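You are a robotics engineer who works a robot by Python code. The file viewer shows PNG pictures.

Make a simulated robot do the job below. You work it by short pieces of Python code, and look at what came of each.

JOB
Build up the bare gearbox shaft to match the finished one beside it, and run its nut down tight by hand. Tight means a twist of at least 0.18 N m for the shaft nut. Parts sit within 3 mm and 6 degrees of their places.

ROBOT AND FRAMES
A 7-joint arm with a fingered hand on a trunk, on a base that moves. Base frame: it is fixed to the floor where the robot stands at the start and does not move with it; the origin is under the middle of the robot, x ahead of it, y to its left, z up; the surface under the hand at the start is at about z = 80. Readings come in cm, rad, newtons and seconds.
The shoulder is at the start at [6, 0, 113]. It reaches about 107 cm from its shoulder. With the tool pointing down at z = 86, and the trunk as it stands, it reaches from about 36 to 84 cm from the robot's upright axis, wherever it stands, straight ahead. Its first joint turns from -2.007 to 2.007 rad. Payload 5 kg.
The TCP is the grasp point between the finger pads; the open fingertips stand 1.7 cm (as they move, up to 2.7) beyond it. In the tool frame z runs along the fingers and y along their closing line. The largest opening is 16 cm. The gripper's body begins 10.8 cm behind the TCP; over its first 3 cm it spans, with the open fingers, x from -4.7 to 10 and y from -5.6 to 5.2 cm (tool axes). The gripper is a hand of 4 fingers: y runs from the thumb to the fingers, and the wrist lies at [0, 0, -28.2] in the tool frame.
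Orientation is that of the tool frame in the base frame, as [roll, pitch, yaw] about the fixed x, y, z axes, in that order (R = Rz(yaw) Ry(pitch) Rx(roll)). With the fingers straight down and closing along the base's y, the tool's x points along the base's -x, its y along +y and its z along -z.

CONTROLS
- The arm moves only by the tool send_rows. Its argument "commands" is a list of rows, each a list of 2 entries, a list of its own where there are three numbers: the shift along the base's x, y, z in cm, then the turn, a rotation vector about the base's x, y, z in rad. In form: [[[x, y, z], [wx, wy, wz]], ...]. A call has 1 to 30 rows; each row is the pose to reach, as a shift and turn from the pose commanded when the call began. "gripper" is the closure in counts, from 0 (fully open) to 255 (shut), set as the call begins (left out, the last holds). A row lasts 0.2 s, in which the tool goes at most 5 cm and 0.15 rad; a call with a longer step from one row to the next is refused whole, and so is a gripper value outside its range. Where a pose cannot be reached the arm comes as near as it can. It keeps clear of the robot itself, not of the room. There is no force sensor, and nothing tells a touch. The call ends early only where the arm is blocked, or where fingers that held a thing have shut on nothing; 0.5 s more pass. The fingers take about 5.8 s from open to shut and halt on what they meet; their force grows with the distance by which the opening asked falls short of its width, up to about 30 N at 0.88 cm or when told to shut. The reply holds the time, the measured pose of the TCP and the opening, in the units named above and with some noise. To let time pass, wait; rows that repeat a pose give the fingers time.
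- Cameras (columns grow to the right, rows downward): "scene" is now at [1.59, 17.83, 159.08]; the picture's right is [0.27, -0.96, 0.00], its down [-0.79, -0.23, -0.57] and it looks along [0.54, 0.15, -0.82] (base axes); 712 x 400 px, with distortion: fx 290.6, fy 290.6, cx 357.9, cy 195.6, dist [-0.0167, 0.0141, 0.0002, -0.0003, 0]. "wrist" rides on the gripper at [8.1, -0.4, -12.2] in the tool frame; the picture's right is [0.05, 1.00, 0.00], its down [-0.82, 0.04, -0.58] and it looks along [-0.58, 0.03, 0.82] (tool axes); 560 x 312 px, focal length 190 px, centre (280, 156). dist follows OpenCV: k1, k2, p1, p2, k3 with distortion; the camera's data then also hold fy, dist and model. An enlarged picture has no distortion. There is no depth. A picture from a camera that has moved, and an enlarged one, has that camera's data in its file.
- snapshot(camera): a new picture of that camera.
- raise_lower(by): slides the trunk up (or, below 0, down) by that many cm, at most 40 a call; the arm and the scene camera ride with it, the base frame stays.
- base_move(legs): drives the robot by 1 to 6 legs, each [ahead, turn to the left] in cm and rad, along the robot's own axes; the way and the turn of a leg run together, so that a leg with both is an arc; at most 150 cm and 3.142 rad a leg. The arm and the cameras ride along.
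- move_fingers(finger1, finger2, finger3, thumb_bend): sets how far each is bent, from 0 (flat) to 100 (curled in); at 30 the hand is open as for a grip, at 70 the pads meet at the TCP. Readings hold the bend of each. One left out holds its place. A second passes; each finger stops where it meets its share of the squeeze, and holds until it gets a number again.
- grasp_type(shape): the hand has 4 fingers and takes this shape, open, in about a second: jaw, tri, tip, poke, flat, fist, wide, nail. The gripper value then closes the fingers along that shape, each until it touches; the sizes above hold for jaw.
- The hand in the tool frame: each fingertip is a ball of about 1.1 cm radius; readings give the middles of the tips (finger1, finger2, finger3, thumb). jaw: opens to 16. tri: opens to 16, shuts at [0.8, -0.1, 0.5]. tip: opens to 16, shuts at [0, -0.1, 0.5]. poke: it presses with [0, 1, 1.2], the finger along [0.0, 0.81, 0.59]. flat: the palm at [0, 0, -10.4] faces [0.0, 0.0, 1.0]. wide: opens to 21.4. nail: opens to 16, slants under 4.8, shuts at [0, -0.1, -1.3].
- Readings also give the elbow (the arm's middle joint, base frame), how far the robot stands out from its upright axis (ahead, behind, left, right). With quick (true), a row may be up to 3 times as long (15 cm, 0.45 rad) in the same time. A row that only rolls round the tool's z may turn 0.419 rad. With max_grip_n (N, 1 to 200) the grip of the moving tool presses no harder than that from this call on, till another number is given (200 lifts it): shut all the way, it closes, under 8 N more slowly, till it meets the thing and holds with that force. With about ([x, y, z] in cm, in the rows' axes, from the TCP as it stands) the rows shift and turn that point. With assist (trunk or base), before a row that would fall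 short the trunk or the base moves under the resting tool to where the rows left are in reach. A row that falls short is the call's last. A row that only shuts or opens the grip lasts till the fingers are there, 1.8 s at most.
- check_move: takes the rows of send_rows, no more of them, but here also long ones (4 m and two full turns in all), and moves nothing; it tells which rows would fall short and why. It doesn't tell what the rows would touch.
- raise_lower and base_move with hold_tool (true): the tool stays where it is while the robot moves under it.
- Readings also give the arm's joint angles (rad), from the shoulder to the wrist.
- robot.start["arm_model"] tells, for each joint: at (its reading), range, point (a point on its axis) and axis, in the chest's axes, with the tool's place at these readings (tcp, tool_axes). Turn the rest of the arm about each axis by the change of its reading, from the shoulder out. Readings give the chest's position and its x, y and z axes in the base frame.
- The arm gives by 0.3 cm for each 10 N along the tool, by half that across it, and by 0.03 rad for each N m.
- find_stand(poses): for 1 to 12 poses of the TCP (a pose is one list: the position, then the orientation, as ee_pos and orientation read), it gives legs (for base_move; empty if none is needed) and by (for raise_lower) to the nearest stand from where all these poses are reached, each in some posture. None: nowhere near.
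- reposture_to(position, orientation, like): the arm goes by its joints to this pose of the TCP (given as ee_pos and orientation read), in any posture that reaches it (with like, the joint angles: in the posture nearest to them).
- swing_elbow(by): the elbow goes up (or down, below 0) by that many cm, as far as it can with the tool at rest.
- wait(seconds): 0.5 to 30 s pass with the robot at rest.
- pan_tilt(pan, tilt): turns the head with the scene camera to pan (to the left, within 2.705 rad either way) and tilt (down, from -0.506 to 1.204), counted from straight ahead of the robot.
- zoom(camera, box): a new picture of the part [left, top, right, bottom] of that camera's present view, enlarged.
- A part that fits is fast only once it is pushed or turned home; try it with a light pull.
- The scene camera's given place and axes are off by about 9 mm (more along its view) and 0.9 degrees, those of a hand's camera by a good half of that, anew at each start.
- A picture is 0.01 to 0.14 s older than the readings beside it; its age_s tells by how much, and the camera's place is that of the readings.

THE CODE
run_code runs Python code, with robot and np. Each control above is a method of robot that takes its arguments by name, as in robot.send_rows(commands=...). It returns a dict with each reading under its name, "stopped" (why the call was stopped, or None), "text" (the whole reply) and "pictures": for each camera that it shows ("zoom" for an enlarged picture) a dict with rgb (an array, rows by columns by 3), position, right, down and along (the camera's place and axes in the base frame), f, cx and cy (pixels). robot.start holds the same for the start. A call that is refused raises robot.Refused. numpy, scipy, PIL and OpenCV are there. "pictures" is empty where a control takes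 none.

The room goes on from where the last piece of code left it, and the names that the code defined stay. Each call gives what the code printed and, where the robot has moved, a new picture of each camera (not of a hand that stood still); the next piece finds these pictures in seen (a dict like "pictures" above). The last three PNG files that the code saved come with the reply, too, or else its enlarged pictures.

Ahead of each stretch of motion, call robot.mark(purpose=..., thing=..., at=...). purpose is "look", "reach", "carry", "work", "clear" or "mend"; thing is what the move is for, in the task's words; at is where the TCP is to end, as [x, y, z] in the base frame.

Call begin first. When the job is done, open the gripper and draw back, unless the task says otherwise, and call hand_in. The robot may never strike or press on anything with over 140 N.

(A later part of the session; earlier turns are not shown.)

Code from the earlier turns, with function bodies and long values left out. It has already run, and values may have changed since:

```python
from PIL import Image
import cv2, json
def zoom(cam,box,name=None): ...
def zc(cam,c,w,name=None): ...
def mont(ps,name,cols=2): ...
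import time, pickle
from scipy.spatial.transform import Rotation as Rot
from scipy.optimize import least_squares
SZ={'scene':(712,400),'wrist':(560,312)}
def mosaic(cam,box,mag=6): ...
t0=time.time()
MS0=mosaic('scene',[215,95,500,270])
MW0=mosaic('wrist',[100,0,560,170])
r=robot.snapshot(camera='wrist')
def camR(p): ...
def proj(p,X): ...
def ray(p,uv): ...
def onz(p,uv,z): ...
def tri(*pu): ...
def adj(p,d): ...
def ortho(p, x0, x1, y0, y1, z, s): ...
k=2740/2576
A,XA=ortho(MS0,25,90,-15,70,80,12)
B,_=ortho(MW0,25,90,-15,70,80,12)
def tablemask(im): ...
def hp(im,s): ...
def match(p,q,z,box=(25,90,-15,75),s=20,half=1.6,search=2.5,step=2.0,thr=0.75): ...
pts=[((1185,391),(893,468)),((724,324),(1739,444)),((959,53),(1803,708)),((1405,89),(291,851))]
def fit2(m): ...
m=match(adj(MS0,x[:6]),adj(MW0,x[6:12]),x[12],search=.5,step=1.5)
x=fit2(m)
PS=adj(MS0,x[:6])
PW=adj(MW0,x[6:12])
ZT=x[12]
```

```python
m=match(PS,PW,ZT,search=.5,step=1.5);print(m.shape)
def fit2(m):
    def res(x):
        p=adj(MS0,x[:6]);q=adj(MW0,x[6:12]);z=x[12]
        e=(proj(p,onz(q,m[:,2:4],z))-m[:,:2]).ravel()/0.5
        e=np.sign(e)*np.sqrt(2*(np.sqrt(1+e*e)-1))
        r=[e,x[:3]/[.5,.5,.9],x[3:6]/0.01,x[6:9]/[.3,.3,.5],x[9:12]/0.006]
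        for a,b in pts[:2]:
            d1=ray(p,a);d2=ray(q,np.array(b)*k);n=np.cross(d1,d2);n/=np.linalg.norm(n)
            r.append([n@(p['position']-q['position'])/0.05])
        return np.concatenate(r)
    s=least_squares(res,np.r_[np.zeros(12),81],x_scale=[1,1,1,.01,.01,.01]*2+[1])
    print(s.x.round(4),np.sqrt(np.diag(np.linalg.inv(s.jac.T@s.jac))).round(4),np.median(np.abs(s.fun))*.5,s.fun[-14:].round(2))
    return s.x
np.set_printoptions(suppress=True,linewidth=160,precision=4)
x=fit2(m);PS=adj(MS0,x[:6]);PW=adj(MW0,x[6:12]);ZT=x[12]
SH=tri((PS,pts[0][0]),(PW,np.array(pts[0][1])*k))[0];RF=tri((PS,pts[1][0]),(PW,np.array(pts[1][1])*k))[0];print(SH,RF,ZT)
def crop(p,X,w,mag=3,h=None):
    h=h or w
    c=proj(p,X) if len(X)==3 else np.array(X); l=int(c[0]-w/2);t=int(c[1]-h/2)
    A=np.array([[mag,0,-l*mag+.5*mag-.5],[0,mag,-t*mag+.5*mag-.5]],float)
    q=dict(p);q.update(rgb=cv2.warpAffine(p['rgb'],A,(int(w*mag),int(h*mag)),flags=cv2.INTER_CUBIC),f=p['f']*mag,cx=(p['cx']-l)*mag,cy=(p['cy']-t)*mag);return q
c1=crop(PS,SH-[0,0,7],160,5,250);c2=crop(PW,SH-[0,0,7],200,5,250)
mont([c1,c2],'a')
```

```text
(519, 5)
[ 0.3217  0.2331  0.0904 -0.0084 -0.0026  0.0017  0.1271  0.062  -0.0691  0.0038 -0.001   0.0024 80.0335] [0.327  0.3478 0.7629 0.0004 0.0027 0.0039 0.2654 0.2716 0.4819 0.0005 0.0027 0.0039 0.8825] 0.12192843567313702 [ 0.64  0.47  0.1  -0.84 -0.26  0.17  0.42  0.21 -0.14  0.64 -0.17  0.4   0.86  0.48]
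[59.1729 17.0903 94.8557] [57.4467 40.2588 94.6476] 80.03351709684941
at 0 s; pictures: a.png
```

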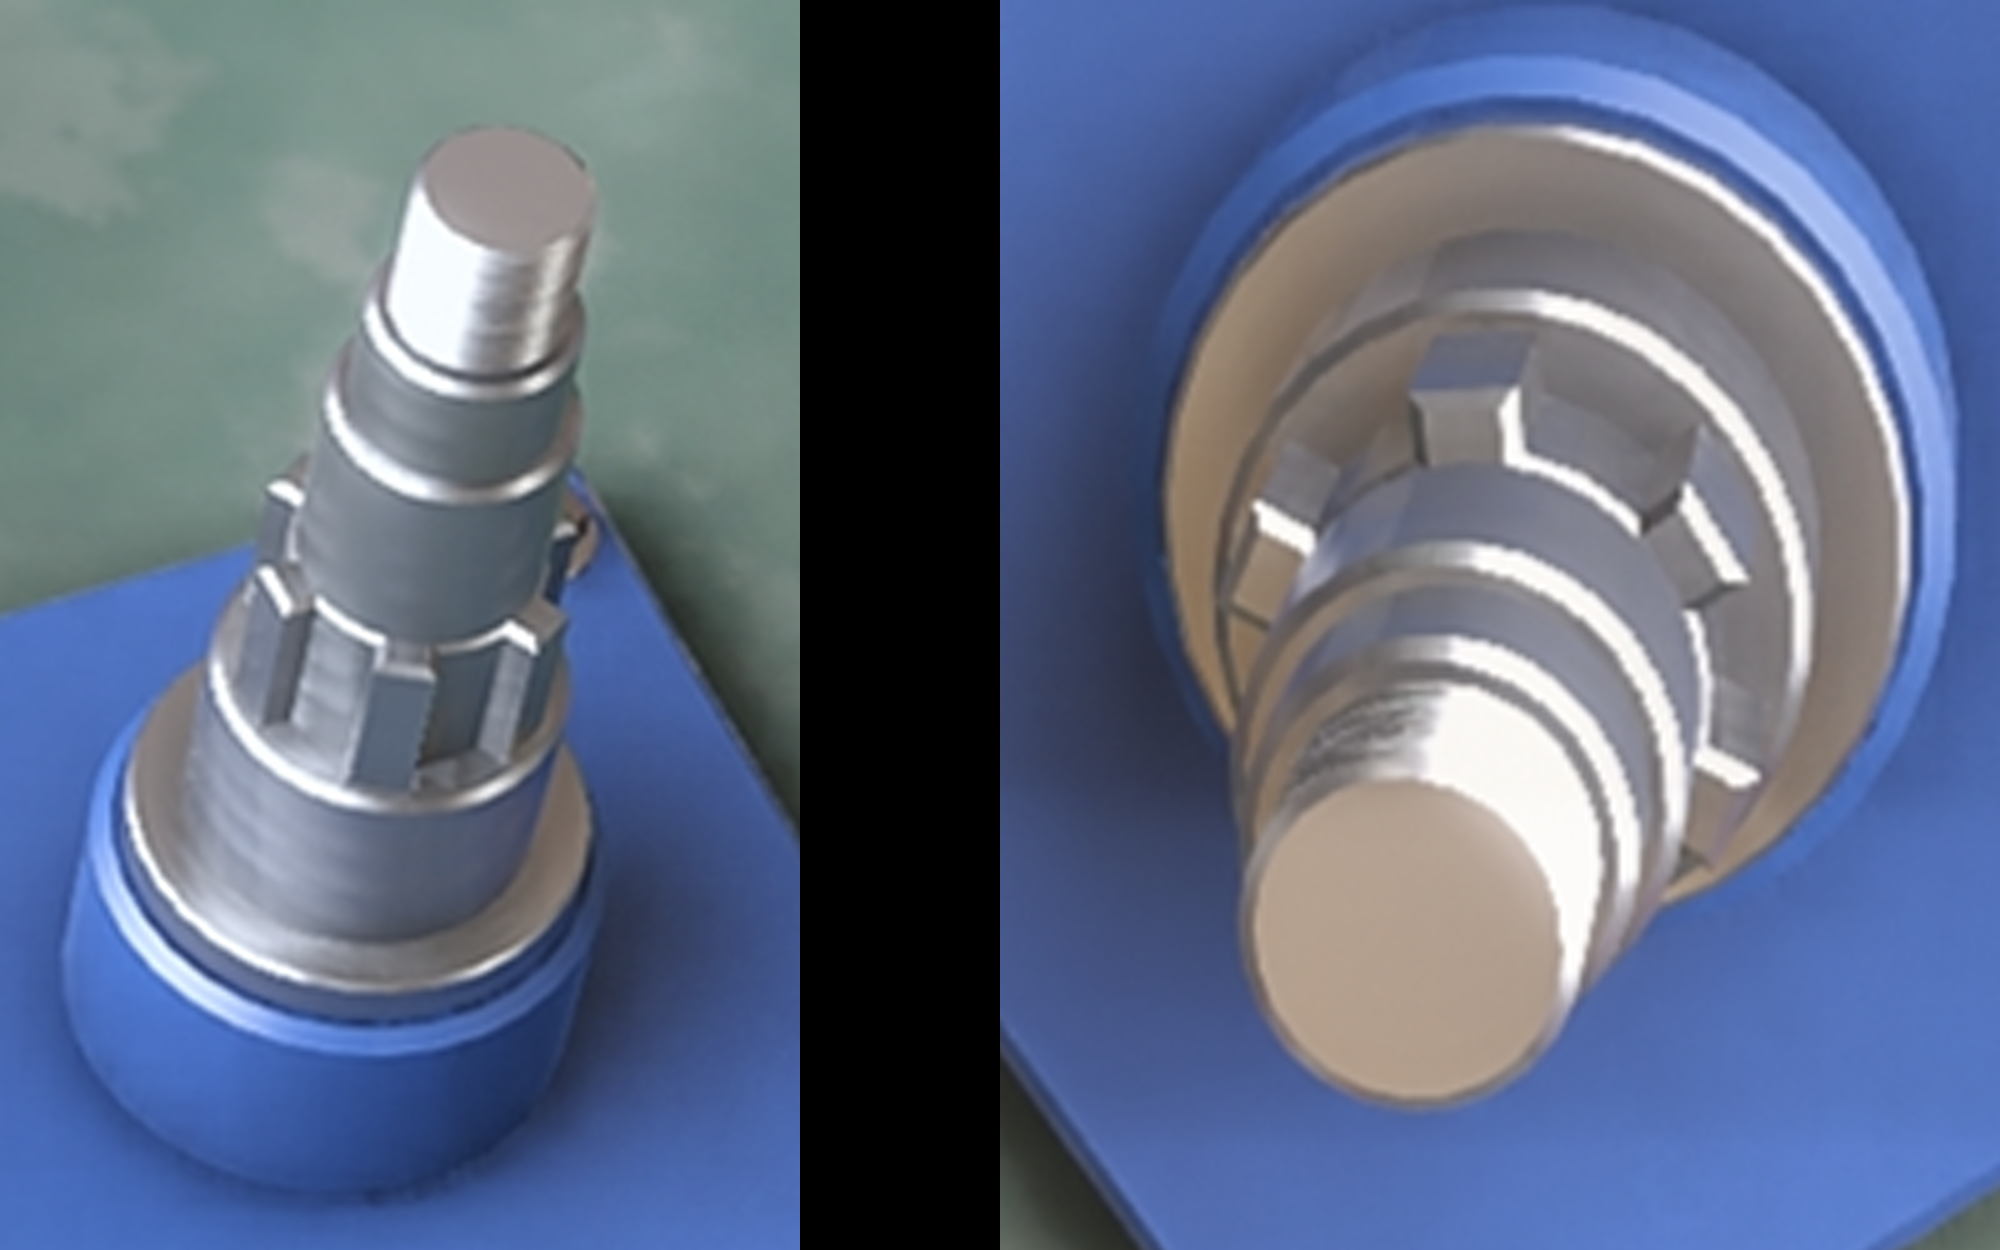

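```python
def fitc(obs,x0,free):
    x0=np.array(x0,float)
    def res(v):
        x=x0.copy();x[free]=v
        return np.concatenate([np.linalg.norm(onz(p,np.array(uv,float),x[2])[:,:2]-x[:2],axis=1)-x[3] for p,uv in obs])
    s=least_squares(res,x0[free]);x=x0.copy();x[free]=s.x;return x,round(float(np.abs(s.fun).max()),3)
o=np.array([1000,0])
top=fitc([(c1,[(424,180),(500,128),(594,196),(520,249),(450,140),(570,235)]),(c2,np.array([(1253,920),(1395,778),(1562,960),(1430,1099),(1300,1040),(1510,835)])-o)],[*SH,1],[0,1,2,3]);print('top',top)
col=fitc([(c1,[(128,800),(170,905),(260,970),(370,993),(480,970),(560,905),(592,820)]),(c2,np.array([(1166,500),(1250,270),(1520,122),(1770,220),(1908,520),(1830,790),(1200,690)])-o)],[*SH[:2],84,2],[0,1,2,3]);print('collar',col)
C=top[0][:2]
for n,ob in {'g1seat top':[(c1,[(210,675),(270,770),(390,812),(500,790),(555,735)]),(c2,np.array([(1510,288),(1700,370),(1812,610),(1300,370)])-o)],
 'g1 seat bottom':[(c1,[(185,810),(250,905),(370,940),(480,915)]),(c2,np.array([(1520,230),(1700,300),(1815,500)])-o)],
 'g2 seat bottom':[(c1,[(300,550),(340,615),(410,642),(490,630)]),(c2,np.array([(1470,462),(1600,510),(1690,640)])-o)],
 'g2 seat top':[(c1,[(325,405),(370,475),(460,503),(540,480)]),(c2,np.array([(1450,540),(1600,600),(1686,760),(1300,610)])-o)],
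 'br seat bottom':[(c1,[(352,410),(390,460),(460,480),(530,462)]),(c2,np.array([(1450,585),(1570,630),(1650,760)])-o)],
 'br seat top':[(c1,[(363,320),(400,378),(480,402),(550,382),(582,330)]),(c2,np.array([(1440,638),(1560,690),(1640,840)])-o)],
 'thr bottom':[(c1,[(385,305),(420,355),(480,370),(540,355)]),(c2,np.array([(1440,683),(1540,725),(1602,850)])-o)]}.items():
    print(n,fitc(ob,[*C,90,1.5],[2,3]))
for a,b in [((404,672),(1467,385)),((404,655),(1465,405)),((385,783),(1490,335))]:
    X=tri((c1,a),(c2,np.array(b)-o));d=X[0][:2]-C;print(X,np.hypot(*d),np.degrees(np.arctan2(d[1],d[0])))
pc={'gear1':(1475,470),'hub':(962,768),'sleeve':(309,421),'gear2':(567,697),'bearing':(208,793),'nut':(508,299)}
CP={n:crop(PS,c,200,3.2,170) for n,c in pc.items()}
mont(list(CP.values()),'a',3)
```

```text
top (array([59.3159, 17.0805, 94.6492,  0.8012]), 0.042)
collar (array([59.3211, 17.1142, 84.5498,  2.4882]), 0.043)
g1seat top (array([59.3159, 17.0805, 86.9516,  1.8995]), 0.057)
g1 seat bottom (array([59.3159, 17.0805, 84.66  ,  1.8981]), 0.029)
g2 seat bottom (array([59.3159, 17.0805, 89.0367,  1.2788]), 0.028)
g2 seat top (array([59.3159, 17.0805, 91.3522,  1.304 ]), 0.059)
br seat bottom (array([59.3159, 17.0805, 89.831 ,  0.8772]), 0.5)
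br seat top (array([59.3159, 17.0805, 92.6609,  1.087 ]), 0.049)
thr bottom (array([59.3159, 17.0805, 91.6944,  0.724 ]), 0.479)
(array([57.5997, 16.9768, 89.0815]), [array([-1. , -0.1]), array([-1.7,  0.1])]) 1.7193605572392412 -176.54371216417044
(array([57.6733, 16.9977, 89.2641]), [array([0.9, 0.1]), array([ 1.6, -0.1])]) 1.6447303134923965 -177.1148424367753
(array([57.65  , 16.9337, 87.1485]), [array([-4.5, -0.4]), array([-7.5,  0.6])]) 1.672409102247525 -174.96465863662198
at 0 s; pictures: a.png
```

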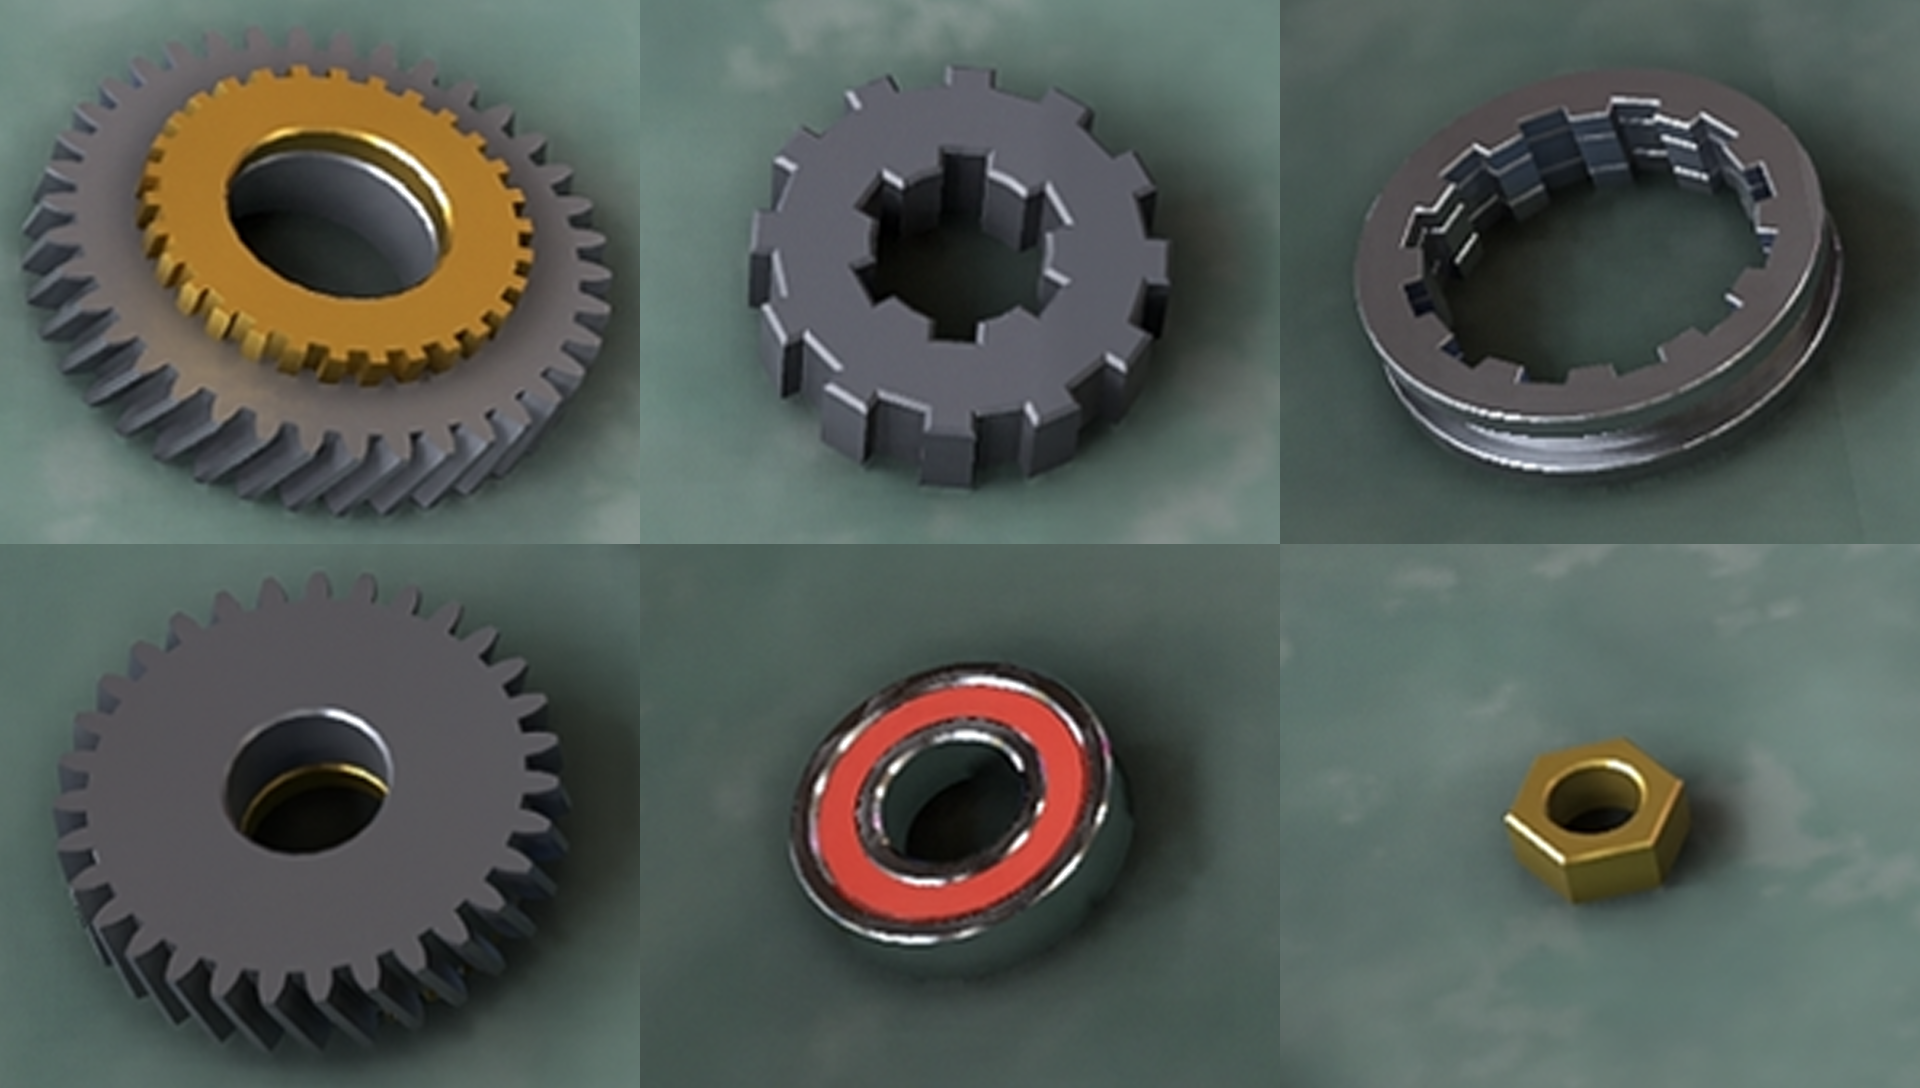

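```python
off={n:np.array([640*(i%3),544*(i//3)]) for i,n in enumerate(CP)}
def height(n,topuv,botuv,z0=None):
    p=CP[n];B=onz(p,np.array(botuv)-off[n],ZT if z0 is None else z0);d=ray(p,np.array(topuv)-off[n])
    t=((B-p['position'])[:2]@d[:2])/(d[:2]@d[:2]);return (p['position']+t*d)[2]-B[2]
def fc(n,uv,z):
    p=CP[n];uv=np.array(uv)-off[n];X=onz(p,uv,z);return fitc([(p,uv)],[*X.mean(0),2],[0,1,3])
print('hub h',height('hub',(950,430),(946,487)),'nut h',height('nut',(1567,862),(1574,903)),'g2 teeth',height('gear2',(265,1000),(297,1048)))
print('g1 bore',fc('gear1',[(225,190),(310,126),(453,235),(365,298),(265,260),(410,160)],ZT+2.35))
print('g1 brass',fc('gear1',[(137,195),(300,66),(532,240),(365,367)],ZT+2.35))
print('g1 out',fc('gear1',[(45,208),(255,27),(608,270),(372,460),(155,375),(510,110)],ZT+1.7))
print('g1 out bot',fc('gear1',[(25,268),(95,405),(245,497),(385,515),(500,478)],ZT))
print('hub out',fc('hub',[(971,68),(1168,250),(950,433),(757,230),(842,400),(1075,97)],ZT+2.1))
print('hub root',fc('hub',[(1020,95),(1138,210),(1000,412),(780,275),(900,402)],ZT+2.1))
print('hub groove',fc('hub',[(967,145),(1062,200),(1062,298),(953,343),(860,287),(868,190)],ZT+2.1))
print('sleeve out',fc('sleeve',[(1356,280),(1630,67),(1824,215),(1540,422),(1440,130),(1730,360)],ZT+1.8))
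print('sleeve groove',fc('sleeve',[(1636,100),(1720,125),(1543,116),(1542,382),(1412,225)],ZT+1.8))
print('g2 out',fc('gear2',[(55,805),(320,572),(558,785),(315,1005),(135,645),(495,915)],ZT+2.35))
print('g2 bore',fc('gear2',[(222,795),(315,706),(395,770),(300,855)],ZT+2.35))
print('br out',fc('bearing',[(790,835),(980,661),(1118,775),(925,944),(850,715),(1060,885)],ZT+1.5))
print('br bore',fc('bearing',[(878,815),(965,735),(1032,785),(940,866)],ZT+1.5))
print('nut corners',fc('nut',[(1505,820),(1540,753),(1622,737),(1683,782),(1654,850),(1565,866)],ZT+1.3))
print('nut bore',fc('nut',[(1545,800),(1600,758),(1648,795),(1590,834)],ZT+1.3))
c1=crop(PS,RF-[0,0,7],200,4.5,250);c2=crop(PW,RF-[0,0,6],450,2.3,490)
mont([c1,c2],'a')
```

```text
hub h 1.9812389251520273 nut h 1.1225347479956298 g2 teeth 1.7756744489119143
g1 bore (array([70.5172,  0.0843, 82.3835,  1.9483]), 0.056)
g1 brass (array([70.4273,  0.1716, 82.3835,  3.4321]), 0.008)
g1 out (array([70.4623,  0.1025, 81.7335,  4.9025]), 0.11)
g1 out bot (array([70.5234,  0.0345, 80.0335,  4.9539]), 0.031)
hub out (array([43.2499, 23.7231, 82.1335,  3.2924]), 0.045)
hub root (array([43.2501, 23.737 , 82.1335,  2.9345]), 0.028)
hub groove (array([43.3037, 23.7207, 82.1335,  1.7925]), 0.027)
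sleeve out (array([55.4763, 66.2038, 81.8335,  4.1984]), 0.058)
sleeve groove (array([55.4888, 66.1775, 81.8335,  3.3483]), 0.04)
g2 out (array([41.6713, 44.6988, 82.3835,  4.0834]), 0.033)
g2 bore (array([41.7395, 44.702 , 82.3835,  1.4063]), 0.004)
br out (array([31.6274, 60.2153, 81.5335,  2.5141]), 0.033)
br bore (array([31.6304, 60.1975, 81.5335,  1.1782]), 0.015)
nut corners (array([67.7495, 58.7228, 81.3335,  1.7579]), 0.046)
nut bore (array([67.9019, 58.7526, 81.3335,  1.0001]), 0.008)
at 0 s; pictures: none, as the robot has not moved
```

View /workdir/runs/start0/a.png

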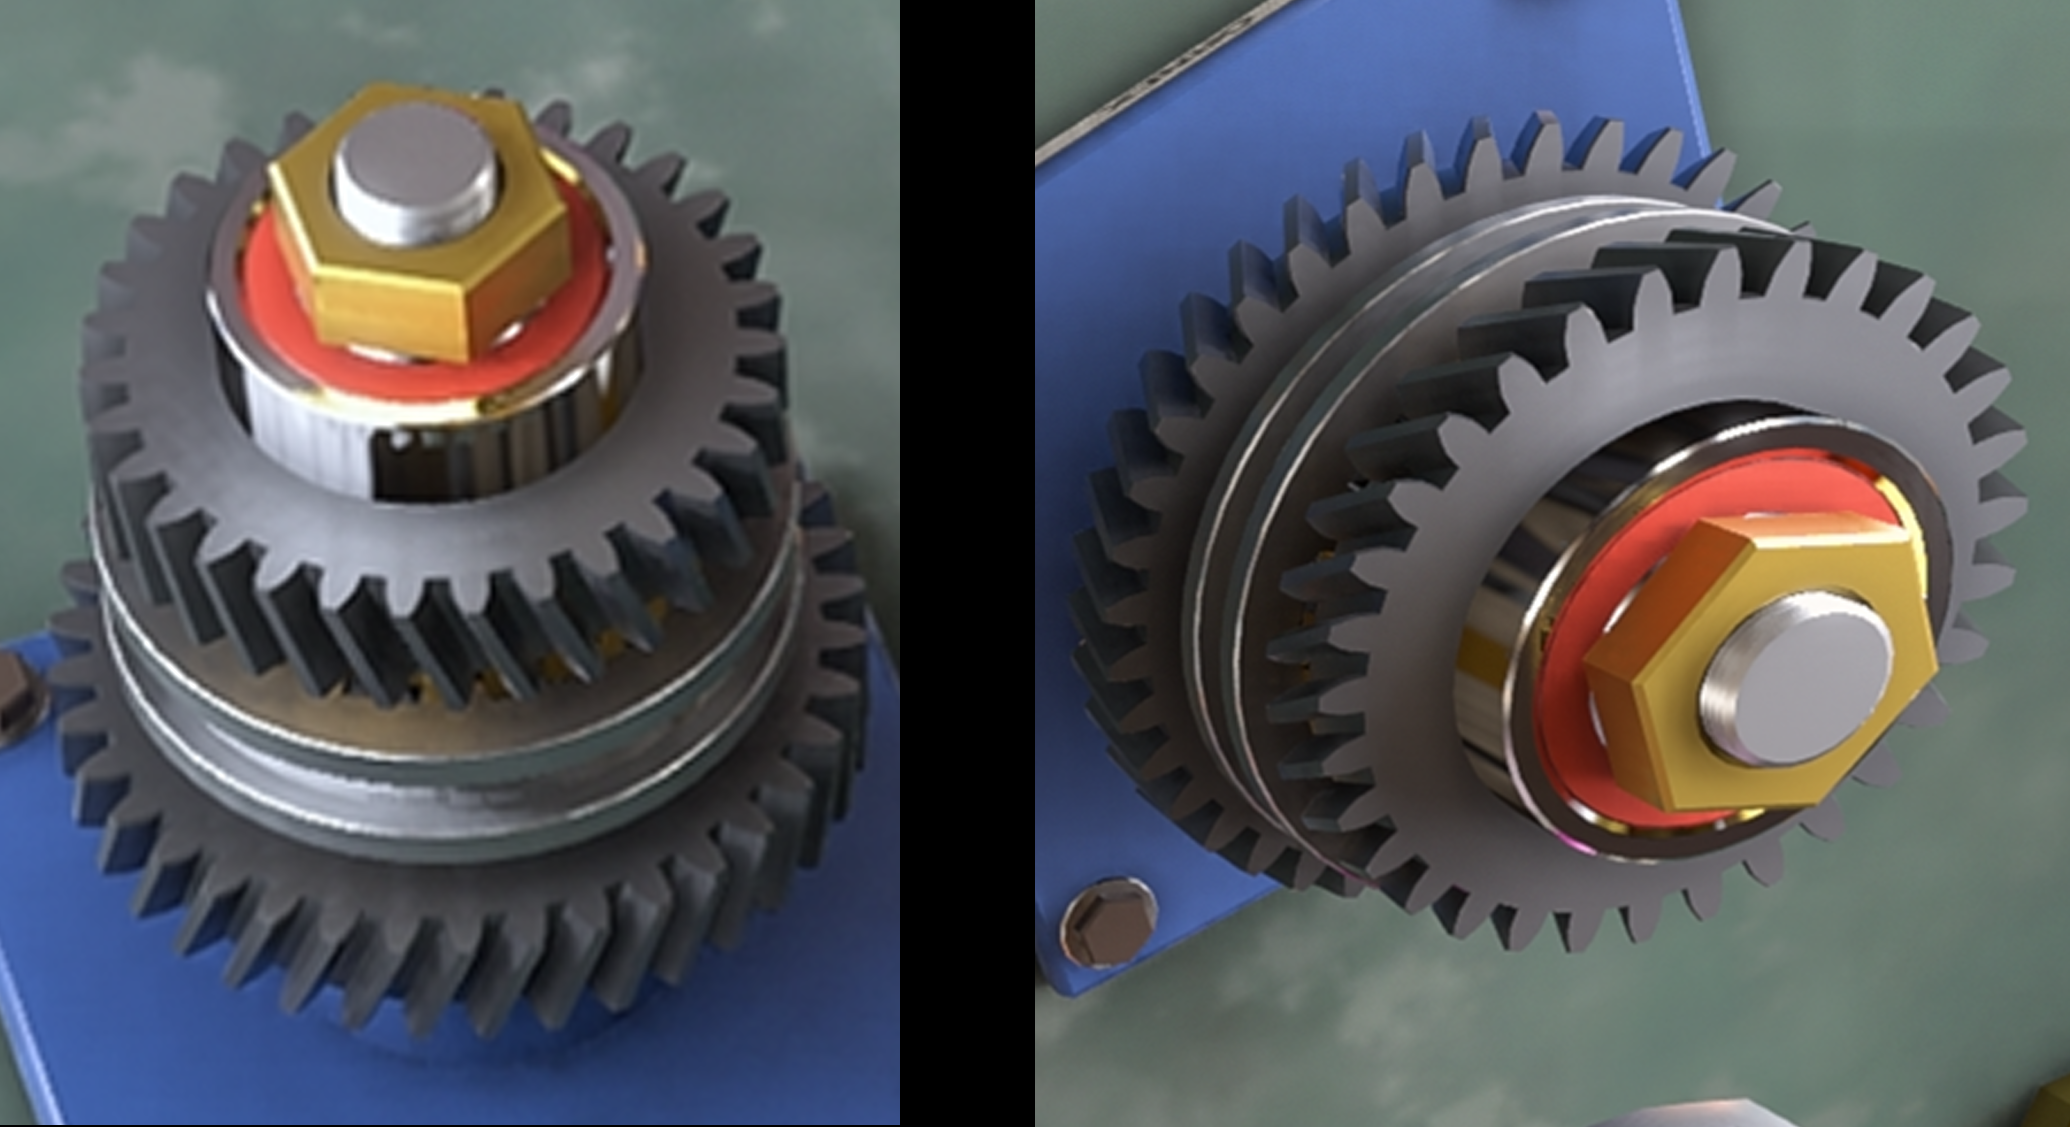

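```python
o=np.array([1035,0])
tp=fitc([(c1,[(338,160),(415,100),(492,155),(415,208)]),(c2,np.array([(1735,705),(1835,605),(1893,660),(1790,762)])-o)],[*RF,1],[0,1,2,3]);print(tp);CR=tp[0][:2]
for n,ob,z0,r0 in [('br top',[(c1,[(207,285),(300,402),(430,427),(570,385),(648,270)]),(c2,np.array([(1505,690),(1790,418),(1952,570),(1660,862)])-o)],93,2.5),
 ('br bot',[(c1,[(250,440),(340,493),(430,504),(560,470)]),(c2,np.array([(1455,670),(1550,495),(1740,400)])-o)],91.5,2.5),
 ('g2 top',[(c1,[(403,615),(540,598),(779,335),(92,430),(205,560)]),(c2,np.array([(1322,703),(1508,357),(1798,245),(2028,500),(1577,951)])-o)],91.5,4),
 ('sleeve top',[(c1,[(150,640),(290,735),(440,760),(620,722),(760,600)]),(c2,np.array([(1235,660),(1330,390),(1600,220)])-o)],89,4.2),
 ('sleeve bot',[(c1,[(200,785),(320,848),(450,865),(620,825),(750,720)]),(c2,np.array([(1183,650),(1290,370),(1590,195)])-o)],87,4.2),
 ('g1 top',[(c1,[(452,955),(578,935),(685,878),(275,918),(75,735)]),(c2,np.array([(1095,612),(1238,302),(1545,122)])-o)],86,4.9),
 ('nut top',[(c1,[(268,165),(312,276),(465,290),(568,200),(375,82)]),(c2,np.array([(1632,683),(1750,537),(1938,670),(1815,805)])-o)],94,1.8)]:
    print(n,fitc(ob,[*CR,z0,r0],[2,3]))
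def Rdown(psi): # psi: yaw away from the start orientation
    return Rot.from_euler('z',psi).as_matrix()@np.diag([-1.,1,-1])
def rpy(R): return list(Rot.from_matrix(R).as_euler('xyz'))
P={'gear1':(70.5,0.1),'hub':(43.3,23.7),'sleeve':(55.5,66.2),'gear2':(41.7,44.7),'bearing':(31.6,60.2),'nut':(67.8,58.7)}
poses=[[*v,83,*rpy(Rdown(np.arctan2(v[1],v[0])))] for v in P.values()]+[[59.3,17.1,100,*rpy(Rdown(0))]]
for n,p_ in zip(P,poses): print(n,robot.find_stand(poses=[p_])['text'])
print(robot.find_stand(poses=poses)['text'])
z=zoom('scene',[200,220,520,400],'a')
```

```text
(array([57.514 , 40.2654, 94.7167,  0.8391]), 0.032)
br top (array([57.514 , 40.2654, 92.906 ,  2.487 ]), 0.055)
br bot (array([57.514 , 40.2654, 91.5714,  2.4599]), 0.071)
g2 top (array([57.514 , 40.2654, 91.5362,  4.0503]), 0.051)
sleeve top (array([57.514 , 40.2654, 89.0553,  4.1707]), 0.15)
sleeve bot (array([57.514 , 40.2654, 87.0725,  4.1169]), 0.077)
g1 top (array([57.514 , 40.2654, 86.4884,  4.9523]), 0.184)
nut top (array([57.514 , 40.2654, 94.1813,  1.7194]), 0.062)
gear1 legs: [[7.5, 0.0]]
by: 0.0
hub legs: []
by: 0.0
sleeve legs: [[0.0, -1.48], [-82.84, 0.0], [0.0, 1.48]]
by: 0.0
gear2 legs: []
by: 0.0
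bearing legs: [[0.0, -1.571], [-7.5, 0.0], [0.0, 1.571]]
by: 0.0
nut legs: [[0.0, 1.419], [98.65, 0.0], [0.0, -1.419]]
by: 0.0
legs: None
by: None
at 0 s; pictures: scene, wrist, a.png
```

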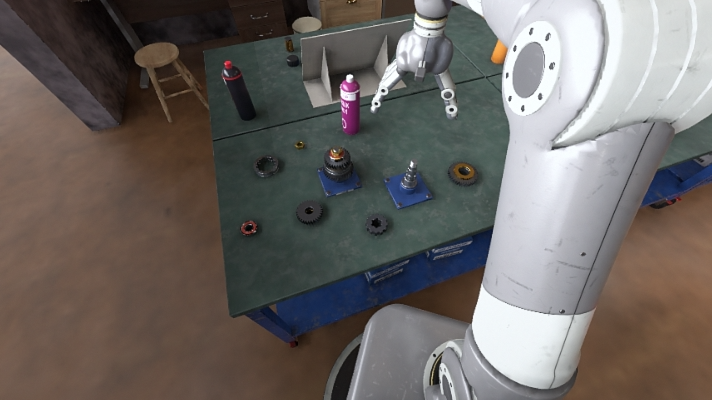

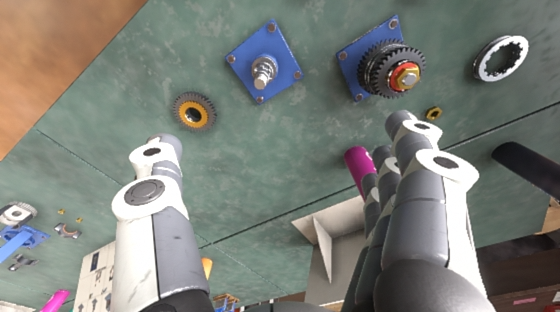

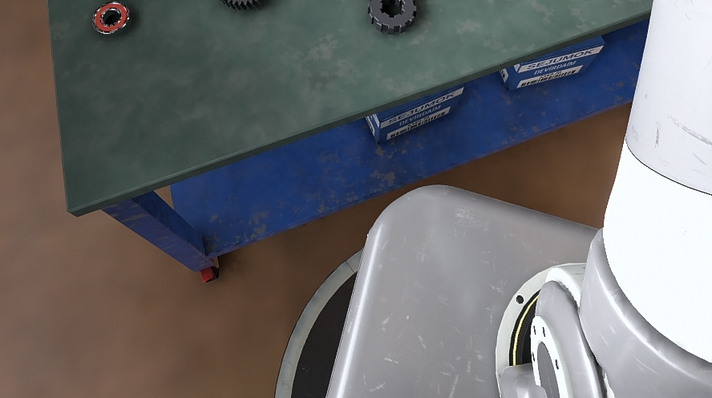

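```python
AM=robot.start['arm_model'];q0=np.array(AM['at']);RNG=np.array(AM['range']);PT=np.array(AM['point']);AX=np.array(AM['axis']);AX/=np.linalg.norm(AX,axis=1)[:,None]
def fk(q,pts=False):
    R=np.eye(3);t=np.zeros(3);L=[]
    for i in range(7):
        L.append(R@PT[i]+t)
        Ri=Rot.from_rotvec(AX[i]*(q[i]-q0[i])).as_matrix()
        t=t+R@(PT[i]-Ri@PT[i]);R=R@Ri
    p=R@np.array(AM['tcp'])+t;Rt=R@np.array(AM['tool_axes']).T
    return (p,Rt,np.array(L)) if pts else (p,Rt)
CH=np.array(robot.start['chest position'])
def ik(p,R,qs,ch=None,w=0.02):
    ch=CH if ch is None else ch
    def res(q):
        a,b=fk(q);return np.r_[a+ch-p,30*Rot.from_matrix(b@R.T).as_rotvec(),w*(q-qs)]
    s=least_squares(res,np.clip(qs,RNG[:,0]+1e-3,RNG[:,1]-1e-3),bounds=RNG.T)
    return s.x,np.linalg.norm(s.fun[:6])
cur=dict(p=np.array([59.6,20.05,112.9]),R=Rdown(0))
def row(p,R): return [list(map(float,np.array(p)-cur['p'])),list(map(float,Rot.from_matrix(R@cur['R'].T).as_rotvec()))]
for n,v in P.items():
    az=np.arctan2(v[1],v[0])
    q,e=ik(np.r_[v,83],Rdown(az),q0);print(n,q.round(2),round(e,2))
    print(robot.check_move(commands=[row([*v,105],Rdown(az)),row([*v,83],Rdown(az))])['text'])
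PS0=adj(robot.start['pictures']['scene'],x[:6])
print(onz(PS0,[(229,315),(490,227),(204,50)],ZT))
print(onz(adj(z,x[:6]),[(215,258),(640,113)],15),onz(adj(z,x[:6]),[(210,282)],0))
print('can',onz(PS,(812,205),ZT),'bottle',onz(PS,(200,125),ZT))
```

```text
gear1 [ 0.02  0.89  0.04  1.41 -0.3   0.98 -1.81] 0.0
every row is in reach
fingertips at the last pose, as now bent (base frame): [[67.5, 9.1, 82.2], [70.5, 9.1, 82.2], [73.5, 9.1, 82.2], [70.5, -9.1, 82.5]]
hub [-0.43  0.54  0.16  2.14 -0.32  0.55 -1.49] 0.0
every row is in reach
fingertips at the last pose, as now bent (base frame): [[36.3, 30.2, 82.2], [39.0, 31.6, 82.2], [41.6, 33.0, 82.2], [47.7, 15.6, 82.5]]
sleeve [-0.92  1.49  0.1   0.2  -0.59  1.64 -2.  ] 3.19
would fall short: row 1, 2 (row 1: the arm is stretched; short by 10.3 cm and 0.192 rad; no clear posture reaches the last pose from here; it does with the base 20.0 cm ahead and 0.0 to the left; it does with the tool turned by [0.401, -0.332, 0.0] rad about the base axes; with assist the robot looks for a place from which the rows are in reach)
fingertips at the last pose, as now bent (base frame): [[46.7, 69.7, 82.2], [48.6, 72.0, 82.2], [50.5, 74.3, 82.2], [62.5, 60.3, 82.5]]
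gear2 [-0.72  0.76  0.24  1.7  -0.47  0.83 -1.52] 0.0
every row is in reach
fingertips at the last pose, as now bent (base frame): [[33.1, 48.7, 82.2], [35.1, 50.9, 82.2], [37.2, 53.0, 82.2], [48.4, 38.4, 82.5]]
bearing [-1.    0.93  0.27  1.36 -0.56  1.03 -1.59] 0.0
every row is in reach
fingertips at the last pose, as now bent (base frame): [[22.2, 61.7, 82.2], [23.6, 64.4, 82.2], [25.0, 67.1, 82.2], [39.7, 55.9, 82.5]]
nut [-0.75  1.5   0.1   0.2  -0.57  1.59 -1.98] 5.07
would fall short: row 1, 2 (row 1: the arm is stretched; short by 13.0 cm and 0.227 rad; no clear posture reaches the last pose from here; it does with the base 20.0 cm ahead and 0.0 to the left; it does with the tool turned by [0.349, -0.401, 0.0] rad about the base axes; with assist the robot looks for a place from which the rows are in reach)
fingertips at the last pose, as now bent (base frame): [[59.6, 63.6, 82.2], [61.9, 65.5, 82.2], [64.2, 67.5, 82.2], [73.8, 51.8, 82.5]]
[[  8.1037  53.9761  80.0335]
 [ 52.4418  -9.6254  80.0335]
 [115.6479 129.4612  80.0335]]
[[ 13.2618  50.1766  15.    ]
 [ 68.2354 -32.3967  15.    ]] [[ 9.6956 52.7797  0.    ]]
can [81.7443 43.2064 80.0335] bottle [77.9281 85.5443 80.0335]
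at 0 s; pictures: scene, wrist
```

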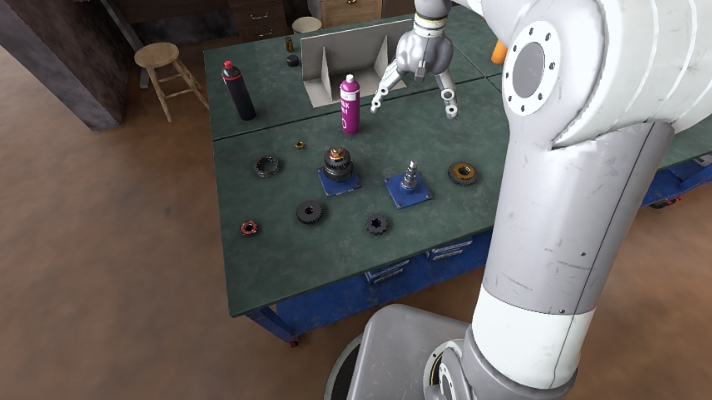

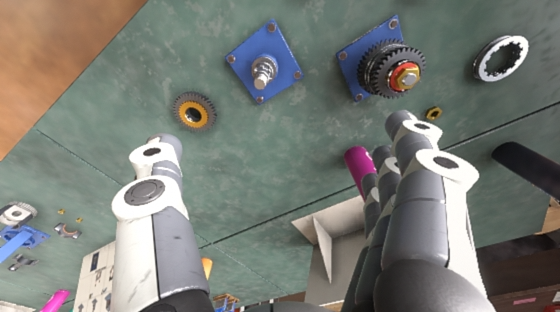

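```python
zb=zoom('scene',[270,300,448,400],'a');zb=adj(zb,x[:6])
def Rtilt(psi,az,tl): return Rot.from_rotvec(tl*np.array([np.sin(az),-np.cos(az),0])).as_matrix()@Rdown(psi)
az=0.8
for tl in (0,0.1,0.2,0.3,0.4):
    lo,hi=65,95
    for _ in range(6):
        r_=(lo+hi)/2;v=[6+r_*np.cos(az),r_*np.sin(az)]
        t=robot.check_move(commands=[row([6+65*np.cos(az),65*np.sin(az),95],Rtilt(az,az,tl)),row([*v,83],Rtilt(az,az,tl))])
        if t['text'].startswith('every'): lo=r_
        else: hi=r_
    print(tl,lo,ik(np.r_[6+lo*np.cos(az),lo*np.sin(az),83],Rtilt(az,az,tl),q0))
print({a:b for a,b in t.items() if a!='pictures'})
```

```text
0 78.125 (array([-0.7924,  1.4287,  0.0512,  0.3315, -0.5496,  1.6542, -2.0594]), np.float64(0.00040413616037968797))
0.1 81.40625 (array([-0.7977,  1.4955,  0.0308,  0.2023, -0.5061,  1.5979, -2.0414]), np.float64(0.2258712588925994))
0.2 84.21875 (array([-0.7959,  1.5012,  0.0491,  0.2022, -0.4722,  1.4619, -1.9862]), np.float64(0.25771310490915755))
0.3 86.5625 (array([-0.7902,  1.4926,  0.0895,  0.2369, -0.4617,  1.3123, -1.9257]), np.float64(0.001325284895525035))
0.4 89.375 (array([-0.7906,  1.5228,  0.1005,  0.2023, -0.4333,  1.191 , -1.8847]), np.float64(0.15456212199571726))
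{'stopped': None, 'text': 'would fall short: row 2 (row 2: the arm is stretched; short by 0.7 cm and 0.0 rad; no clear posture reaches the last pose from here; it does with the base 10.0 cm ahead and 0.0 to the left; it does with the tool turned by [0.506, -0.017, 0.14] rad about the base axes; with assist the robot looks for a place from which the rows are in reach)\nfingertips at the last pose, as now bent (base frame): [[60.4, 68.9, 81.1], [62.3, 70.9, 82.3], [64.2, 72.9, 83.5], [75.3, 58.2, 82.6]]', 'would fall short': 'row 2 (row 2: the arm is stretched; short by 0.7 cm and 0.0 rad; no clear posture reaches the last pose from here; it does with the base 10.0 cm ahead and 0.0 to the left; it does with the tool turned by [0.506, -0.017, 0.14] rad about the base axes; with assist the robot looks for a place from which the rows are in reach)', 'fingertips at the last pose, as now bent (base frame)': [[60.4, 68.9, 81.1], [62.3, 70.9, 82.3], [64.2, 72.9, 83.5], [75.3, 58.2, 82.6]]}
at 0 s; pictures: scene, wrist, a.png
```

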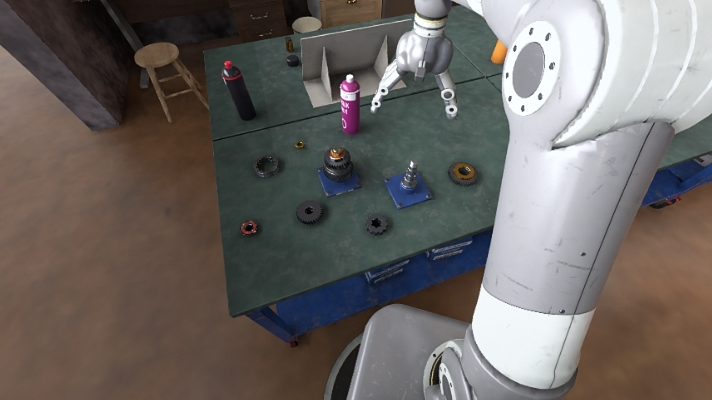

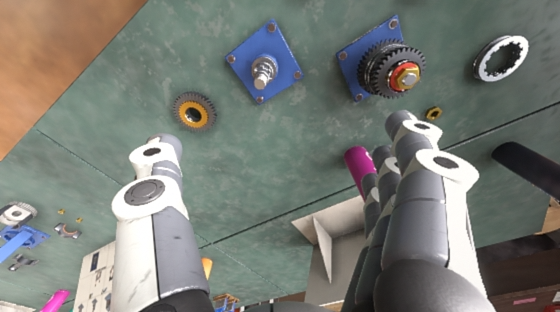

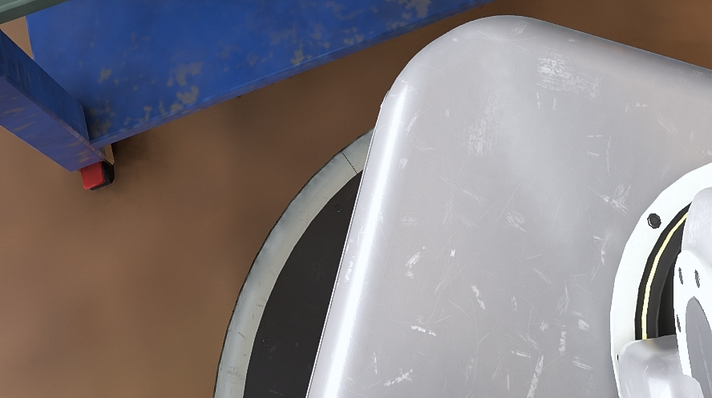

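```python
arc=[(373,130),(340,151),(300,190),(262,243),(235,305),(215,395)]
for h in (5,15,25,35):
    X=onz(zb,arc,h);print(h,X[:,:2].round(1).tolist(),np.hypot(X[:,0],X[:,1]).round(1),fitc([(zb,arc)],[0,0,h,30],[0,1,3]))
nrm=np.array([63.6,44.34]);nrm/=np.linalg.norm(nrm);tng=np.array([-nrm[1],nrm[0]]);print(np.arctan2(nrm[1],nrm[0]))
nt=lambda X:np.stack([np.array(X)[...,:2]@nrm,np.array(X)[...,:2]@tng],-1).round(1)
for h in (8,12,16,20): print('shelf',h,nt(onz(zb,[(100,148),(490,3)],h)).tolist(),'leg',nt(onz(zb,[(70,172),(105,160)],h)).tolist())
print('wheel',nt(onz(zb,[(95,185)],3)))
for h in (95,100,103): print('chest',h,onz(zb,[(305,398),(385,100),(430,38),(510,15),(712,68)],h)[:,:2].round(1).tolist())
print('edge',nt(onz(PS0,[(229,315),(490,227)],ZT)))
for n,v in P.items(): print(n,nt(v))
print(nt(C))
```

```text
5 [[24.7, 21.8], [21.4, 25.0], [16.0, 28.5], [9.5, 31.1], [2.8, 32.1], [-5.7, 31.5]] [32.9 32.9 32.6 32.5 32.2 32. ] (array([ 1.0715,  0.0339,  5.    , 32.1457]), 0.049)
15 [[23.2, 21.5], [20.1, 24.5], [15.1, 27.7], [9.0, 30.2], [2.8, 31.2], [-5.2, 30.6]] [31.6 31.7 31.6 31.5 31.3 31. ] (array([ 1.1021,  1.1678, 15.    , 30.0566]), 0.046)
25 [[21.7, 21.2], [18.8, 24.0], [14.1, 27.0], [8.5, 29.3], [2.7, 30.2], [-4.7, 29.7]] [30.4 30.5 30.5 30.5 30.3 30. ] (array([ 1.1327,  2.3017, 25.    , 27.9675]), 0.043)
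35 [[20.2, 20.9], [17.5, 23.6], [13.2, 26.3], [8.0, 28.4], [2.6, 29.3], [-4.3, 28.7]] [29.1 29.3 29.4 29.5 29.4 29.1] (array([ 1.1633,  3.4357, 35.    , 25.8784]), 0.04)
0.6088239822789803
shelf 8 [[41.1, 35.4], [41.4, -15.1]] leg [[39.7, 39.3], [39.6, 35.1]]
shelf 12 [[40.3, 34.8], [40.6, -14.4]] leg [[39.0, 38.6], [38.9, 34.5]]
shelf 16 [[39.5, 34.2], [39.8, -13.6]] leg [[38.2, 37.9], [38.1, 34.0]]
shelf 20 [[38.7, 33.7], [39.0, -12.9]] leg [[37.5, 37.2], [37.4, 33.4]]
wheel [[38.3 37.6]]
chest 95 [[-0.4, 19.3], [12.7, 19.0], [16.3, 17.5], [18.6, 13.7], [18.9, 3.0]]
chest 100 [[-0.3, 19.2], [11.8, 18.9], [15.1, 17.5], [17.3, 14.0], [17.5, 4.1]]
chest 103 [[-0.2, 19.1], [11.3, 18.8], [14.4, 17.5], [16.5, 14.2], [16.7, 4.8]]
edge [[ 37.5  39.6]
 [ 37.5 -37.9]]
gear1 [ 57.9 -40.2]
hub [49.1 -5.3]
sleeve [83.4 22.6]
gear2 [59.8 12.8]
bearing [60.4 31.3]
nut [89.2  9.4]
[ 58.4 -19.9]
at 0 s; pictures: none, as the robot has not moved
```

```python
def poly(im,uv,col,closed=True,th=1):
    cv2.polylines(im,[np.round((np.asarray(uv)-.5)*16).astype(np.int32)],closed,col,th,cv2.LINE_AA,4)
def sph(p,X,r):
    d=X-p['position'];D=np.linalg.norm(d);d=d/D;u=np.cross(d,[1,0,0.1]);u/=np.linalg.norm(u);v=np.cross(d,u)
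    a=np.linspace(0,2*np.pi,60)[:,None]
    return proj(p,X-d*r*r/D+r*np.sqrt(1-r*r/D/D)*(np.cos(a)*u+np.sin(a)*v))
def circ(c,r,R=np.eye(3),n=90):
    a=np.linspace(0,2*np.pi,n,endpoint=False);return np.array(c)+r*np.stack([np.cos(a),np.sin(a),0*a],1)@R.T
def pose(r): return np.array(r['ee_pos']),Rot.from_euler('xyz',r['orientation']).as_matrix()
p0,R0=pose(robot.start)
CAMT=R0.T@(MW0['position']-p0);CAMRT=R0.T@camR(MW0);print(CAMT,CAMRT)
MW0b=mosaic('wrist',[100,90,490,235]);PWb=adj(MW0b,x[6:12])
tips=np.array([[3,9.05,.62],[0,9.05,.62],[-3,9.05,.62],[0,-9.25,.36]])@R0.T+p0
ims=[]
for p,w in ((PS,200),(PWb,640)):
    for i in (1,3):
        c=crop(p,tips[i]+[0,0,1.5],w,700/w)
        for t in tips: poly(c['rgb'],sph(c,t,1.1),(255,0,0))
        ims.append(c)
mont(ims,'a')
```

```text
[  8.2897  -0.4429 -12.3412] [[ 0.0534 -0.8147 -0.5774]
 [ 0.9986  0.044   0.0303]
 [ 0.0007 -0.5782  0.8159]]
at 0 s; pictures: a.png
```

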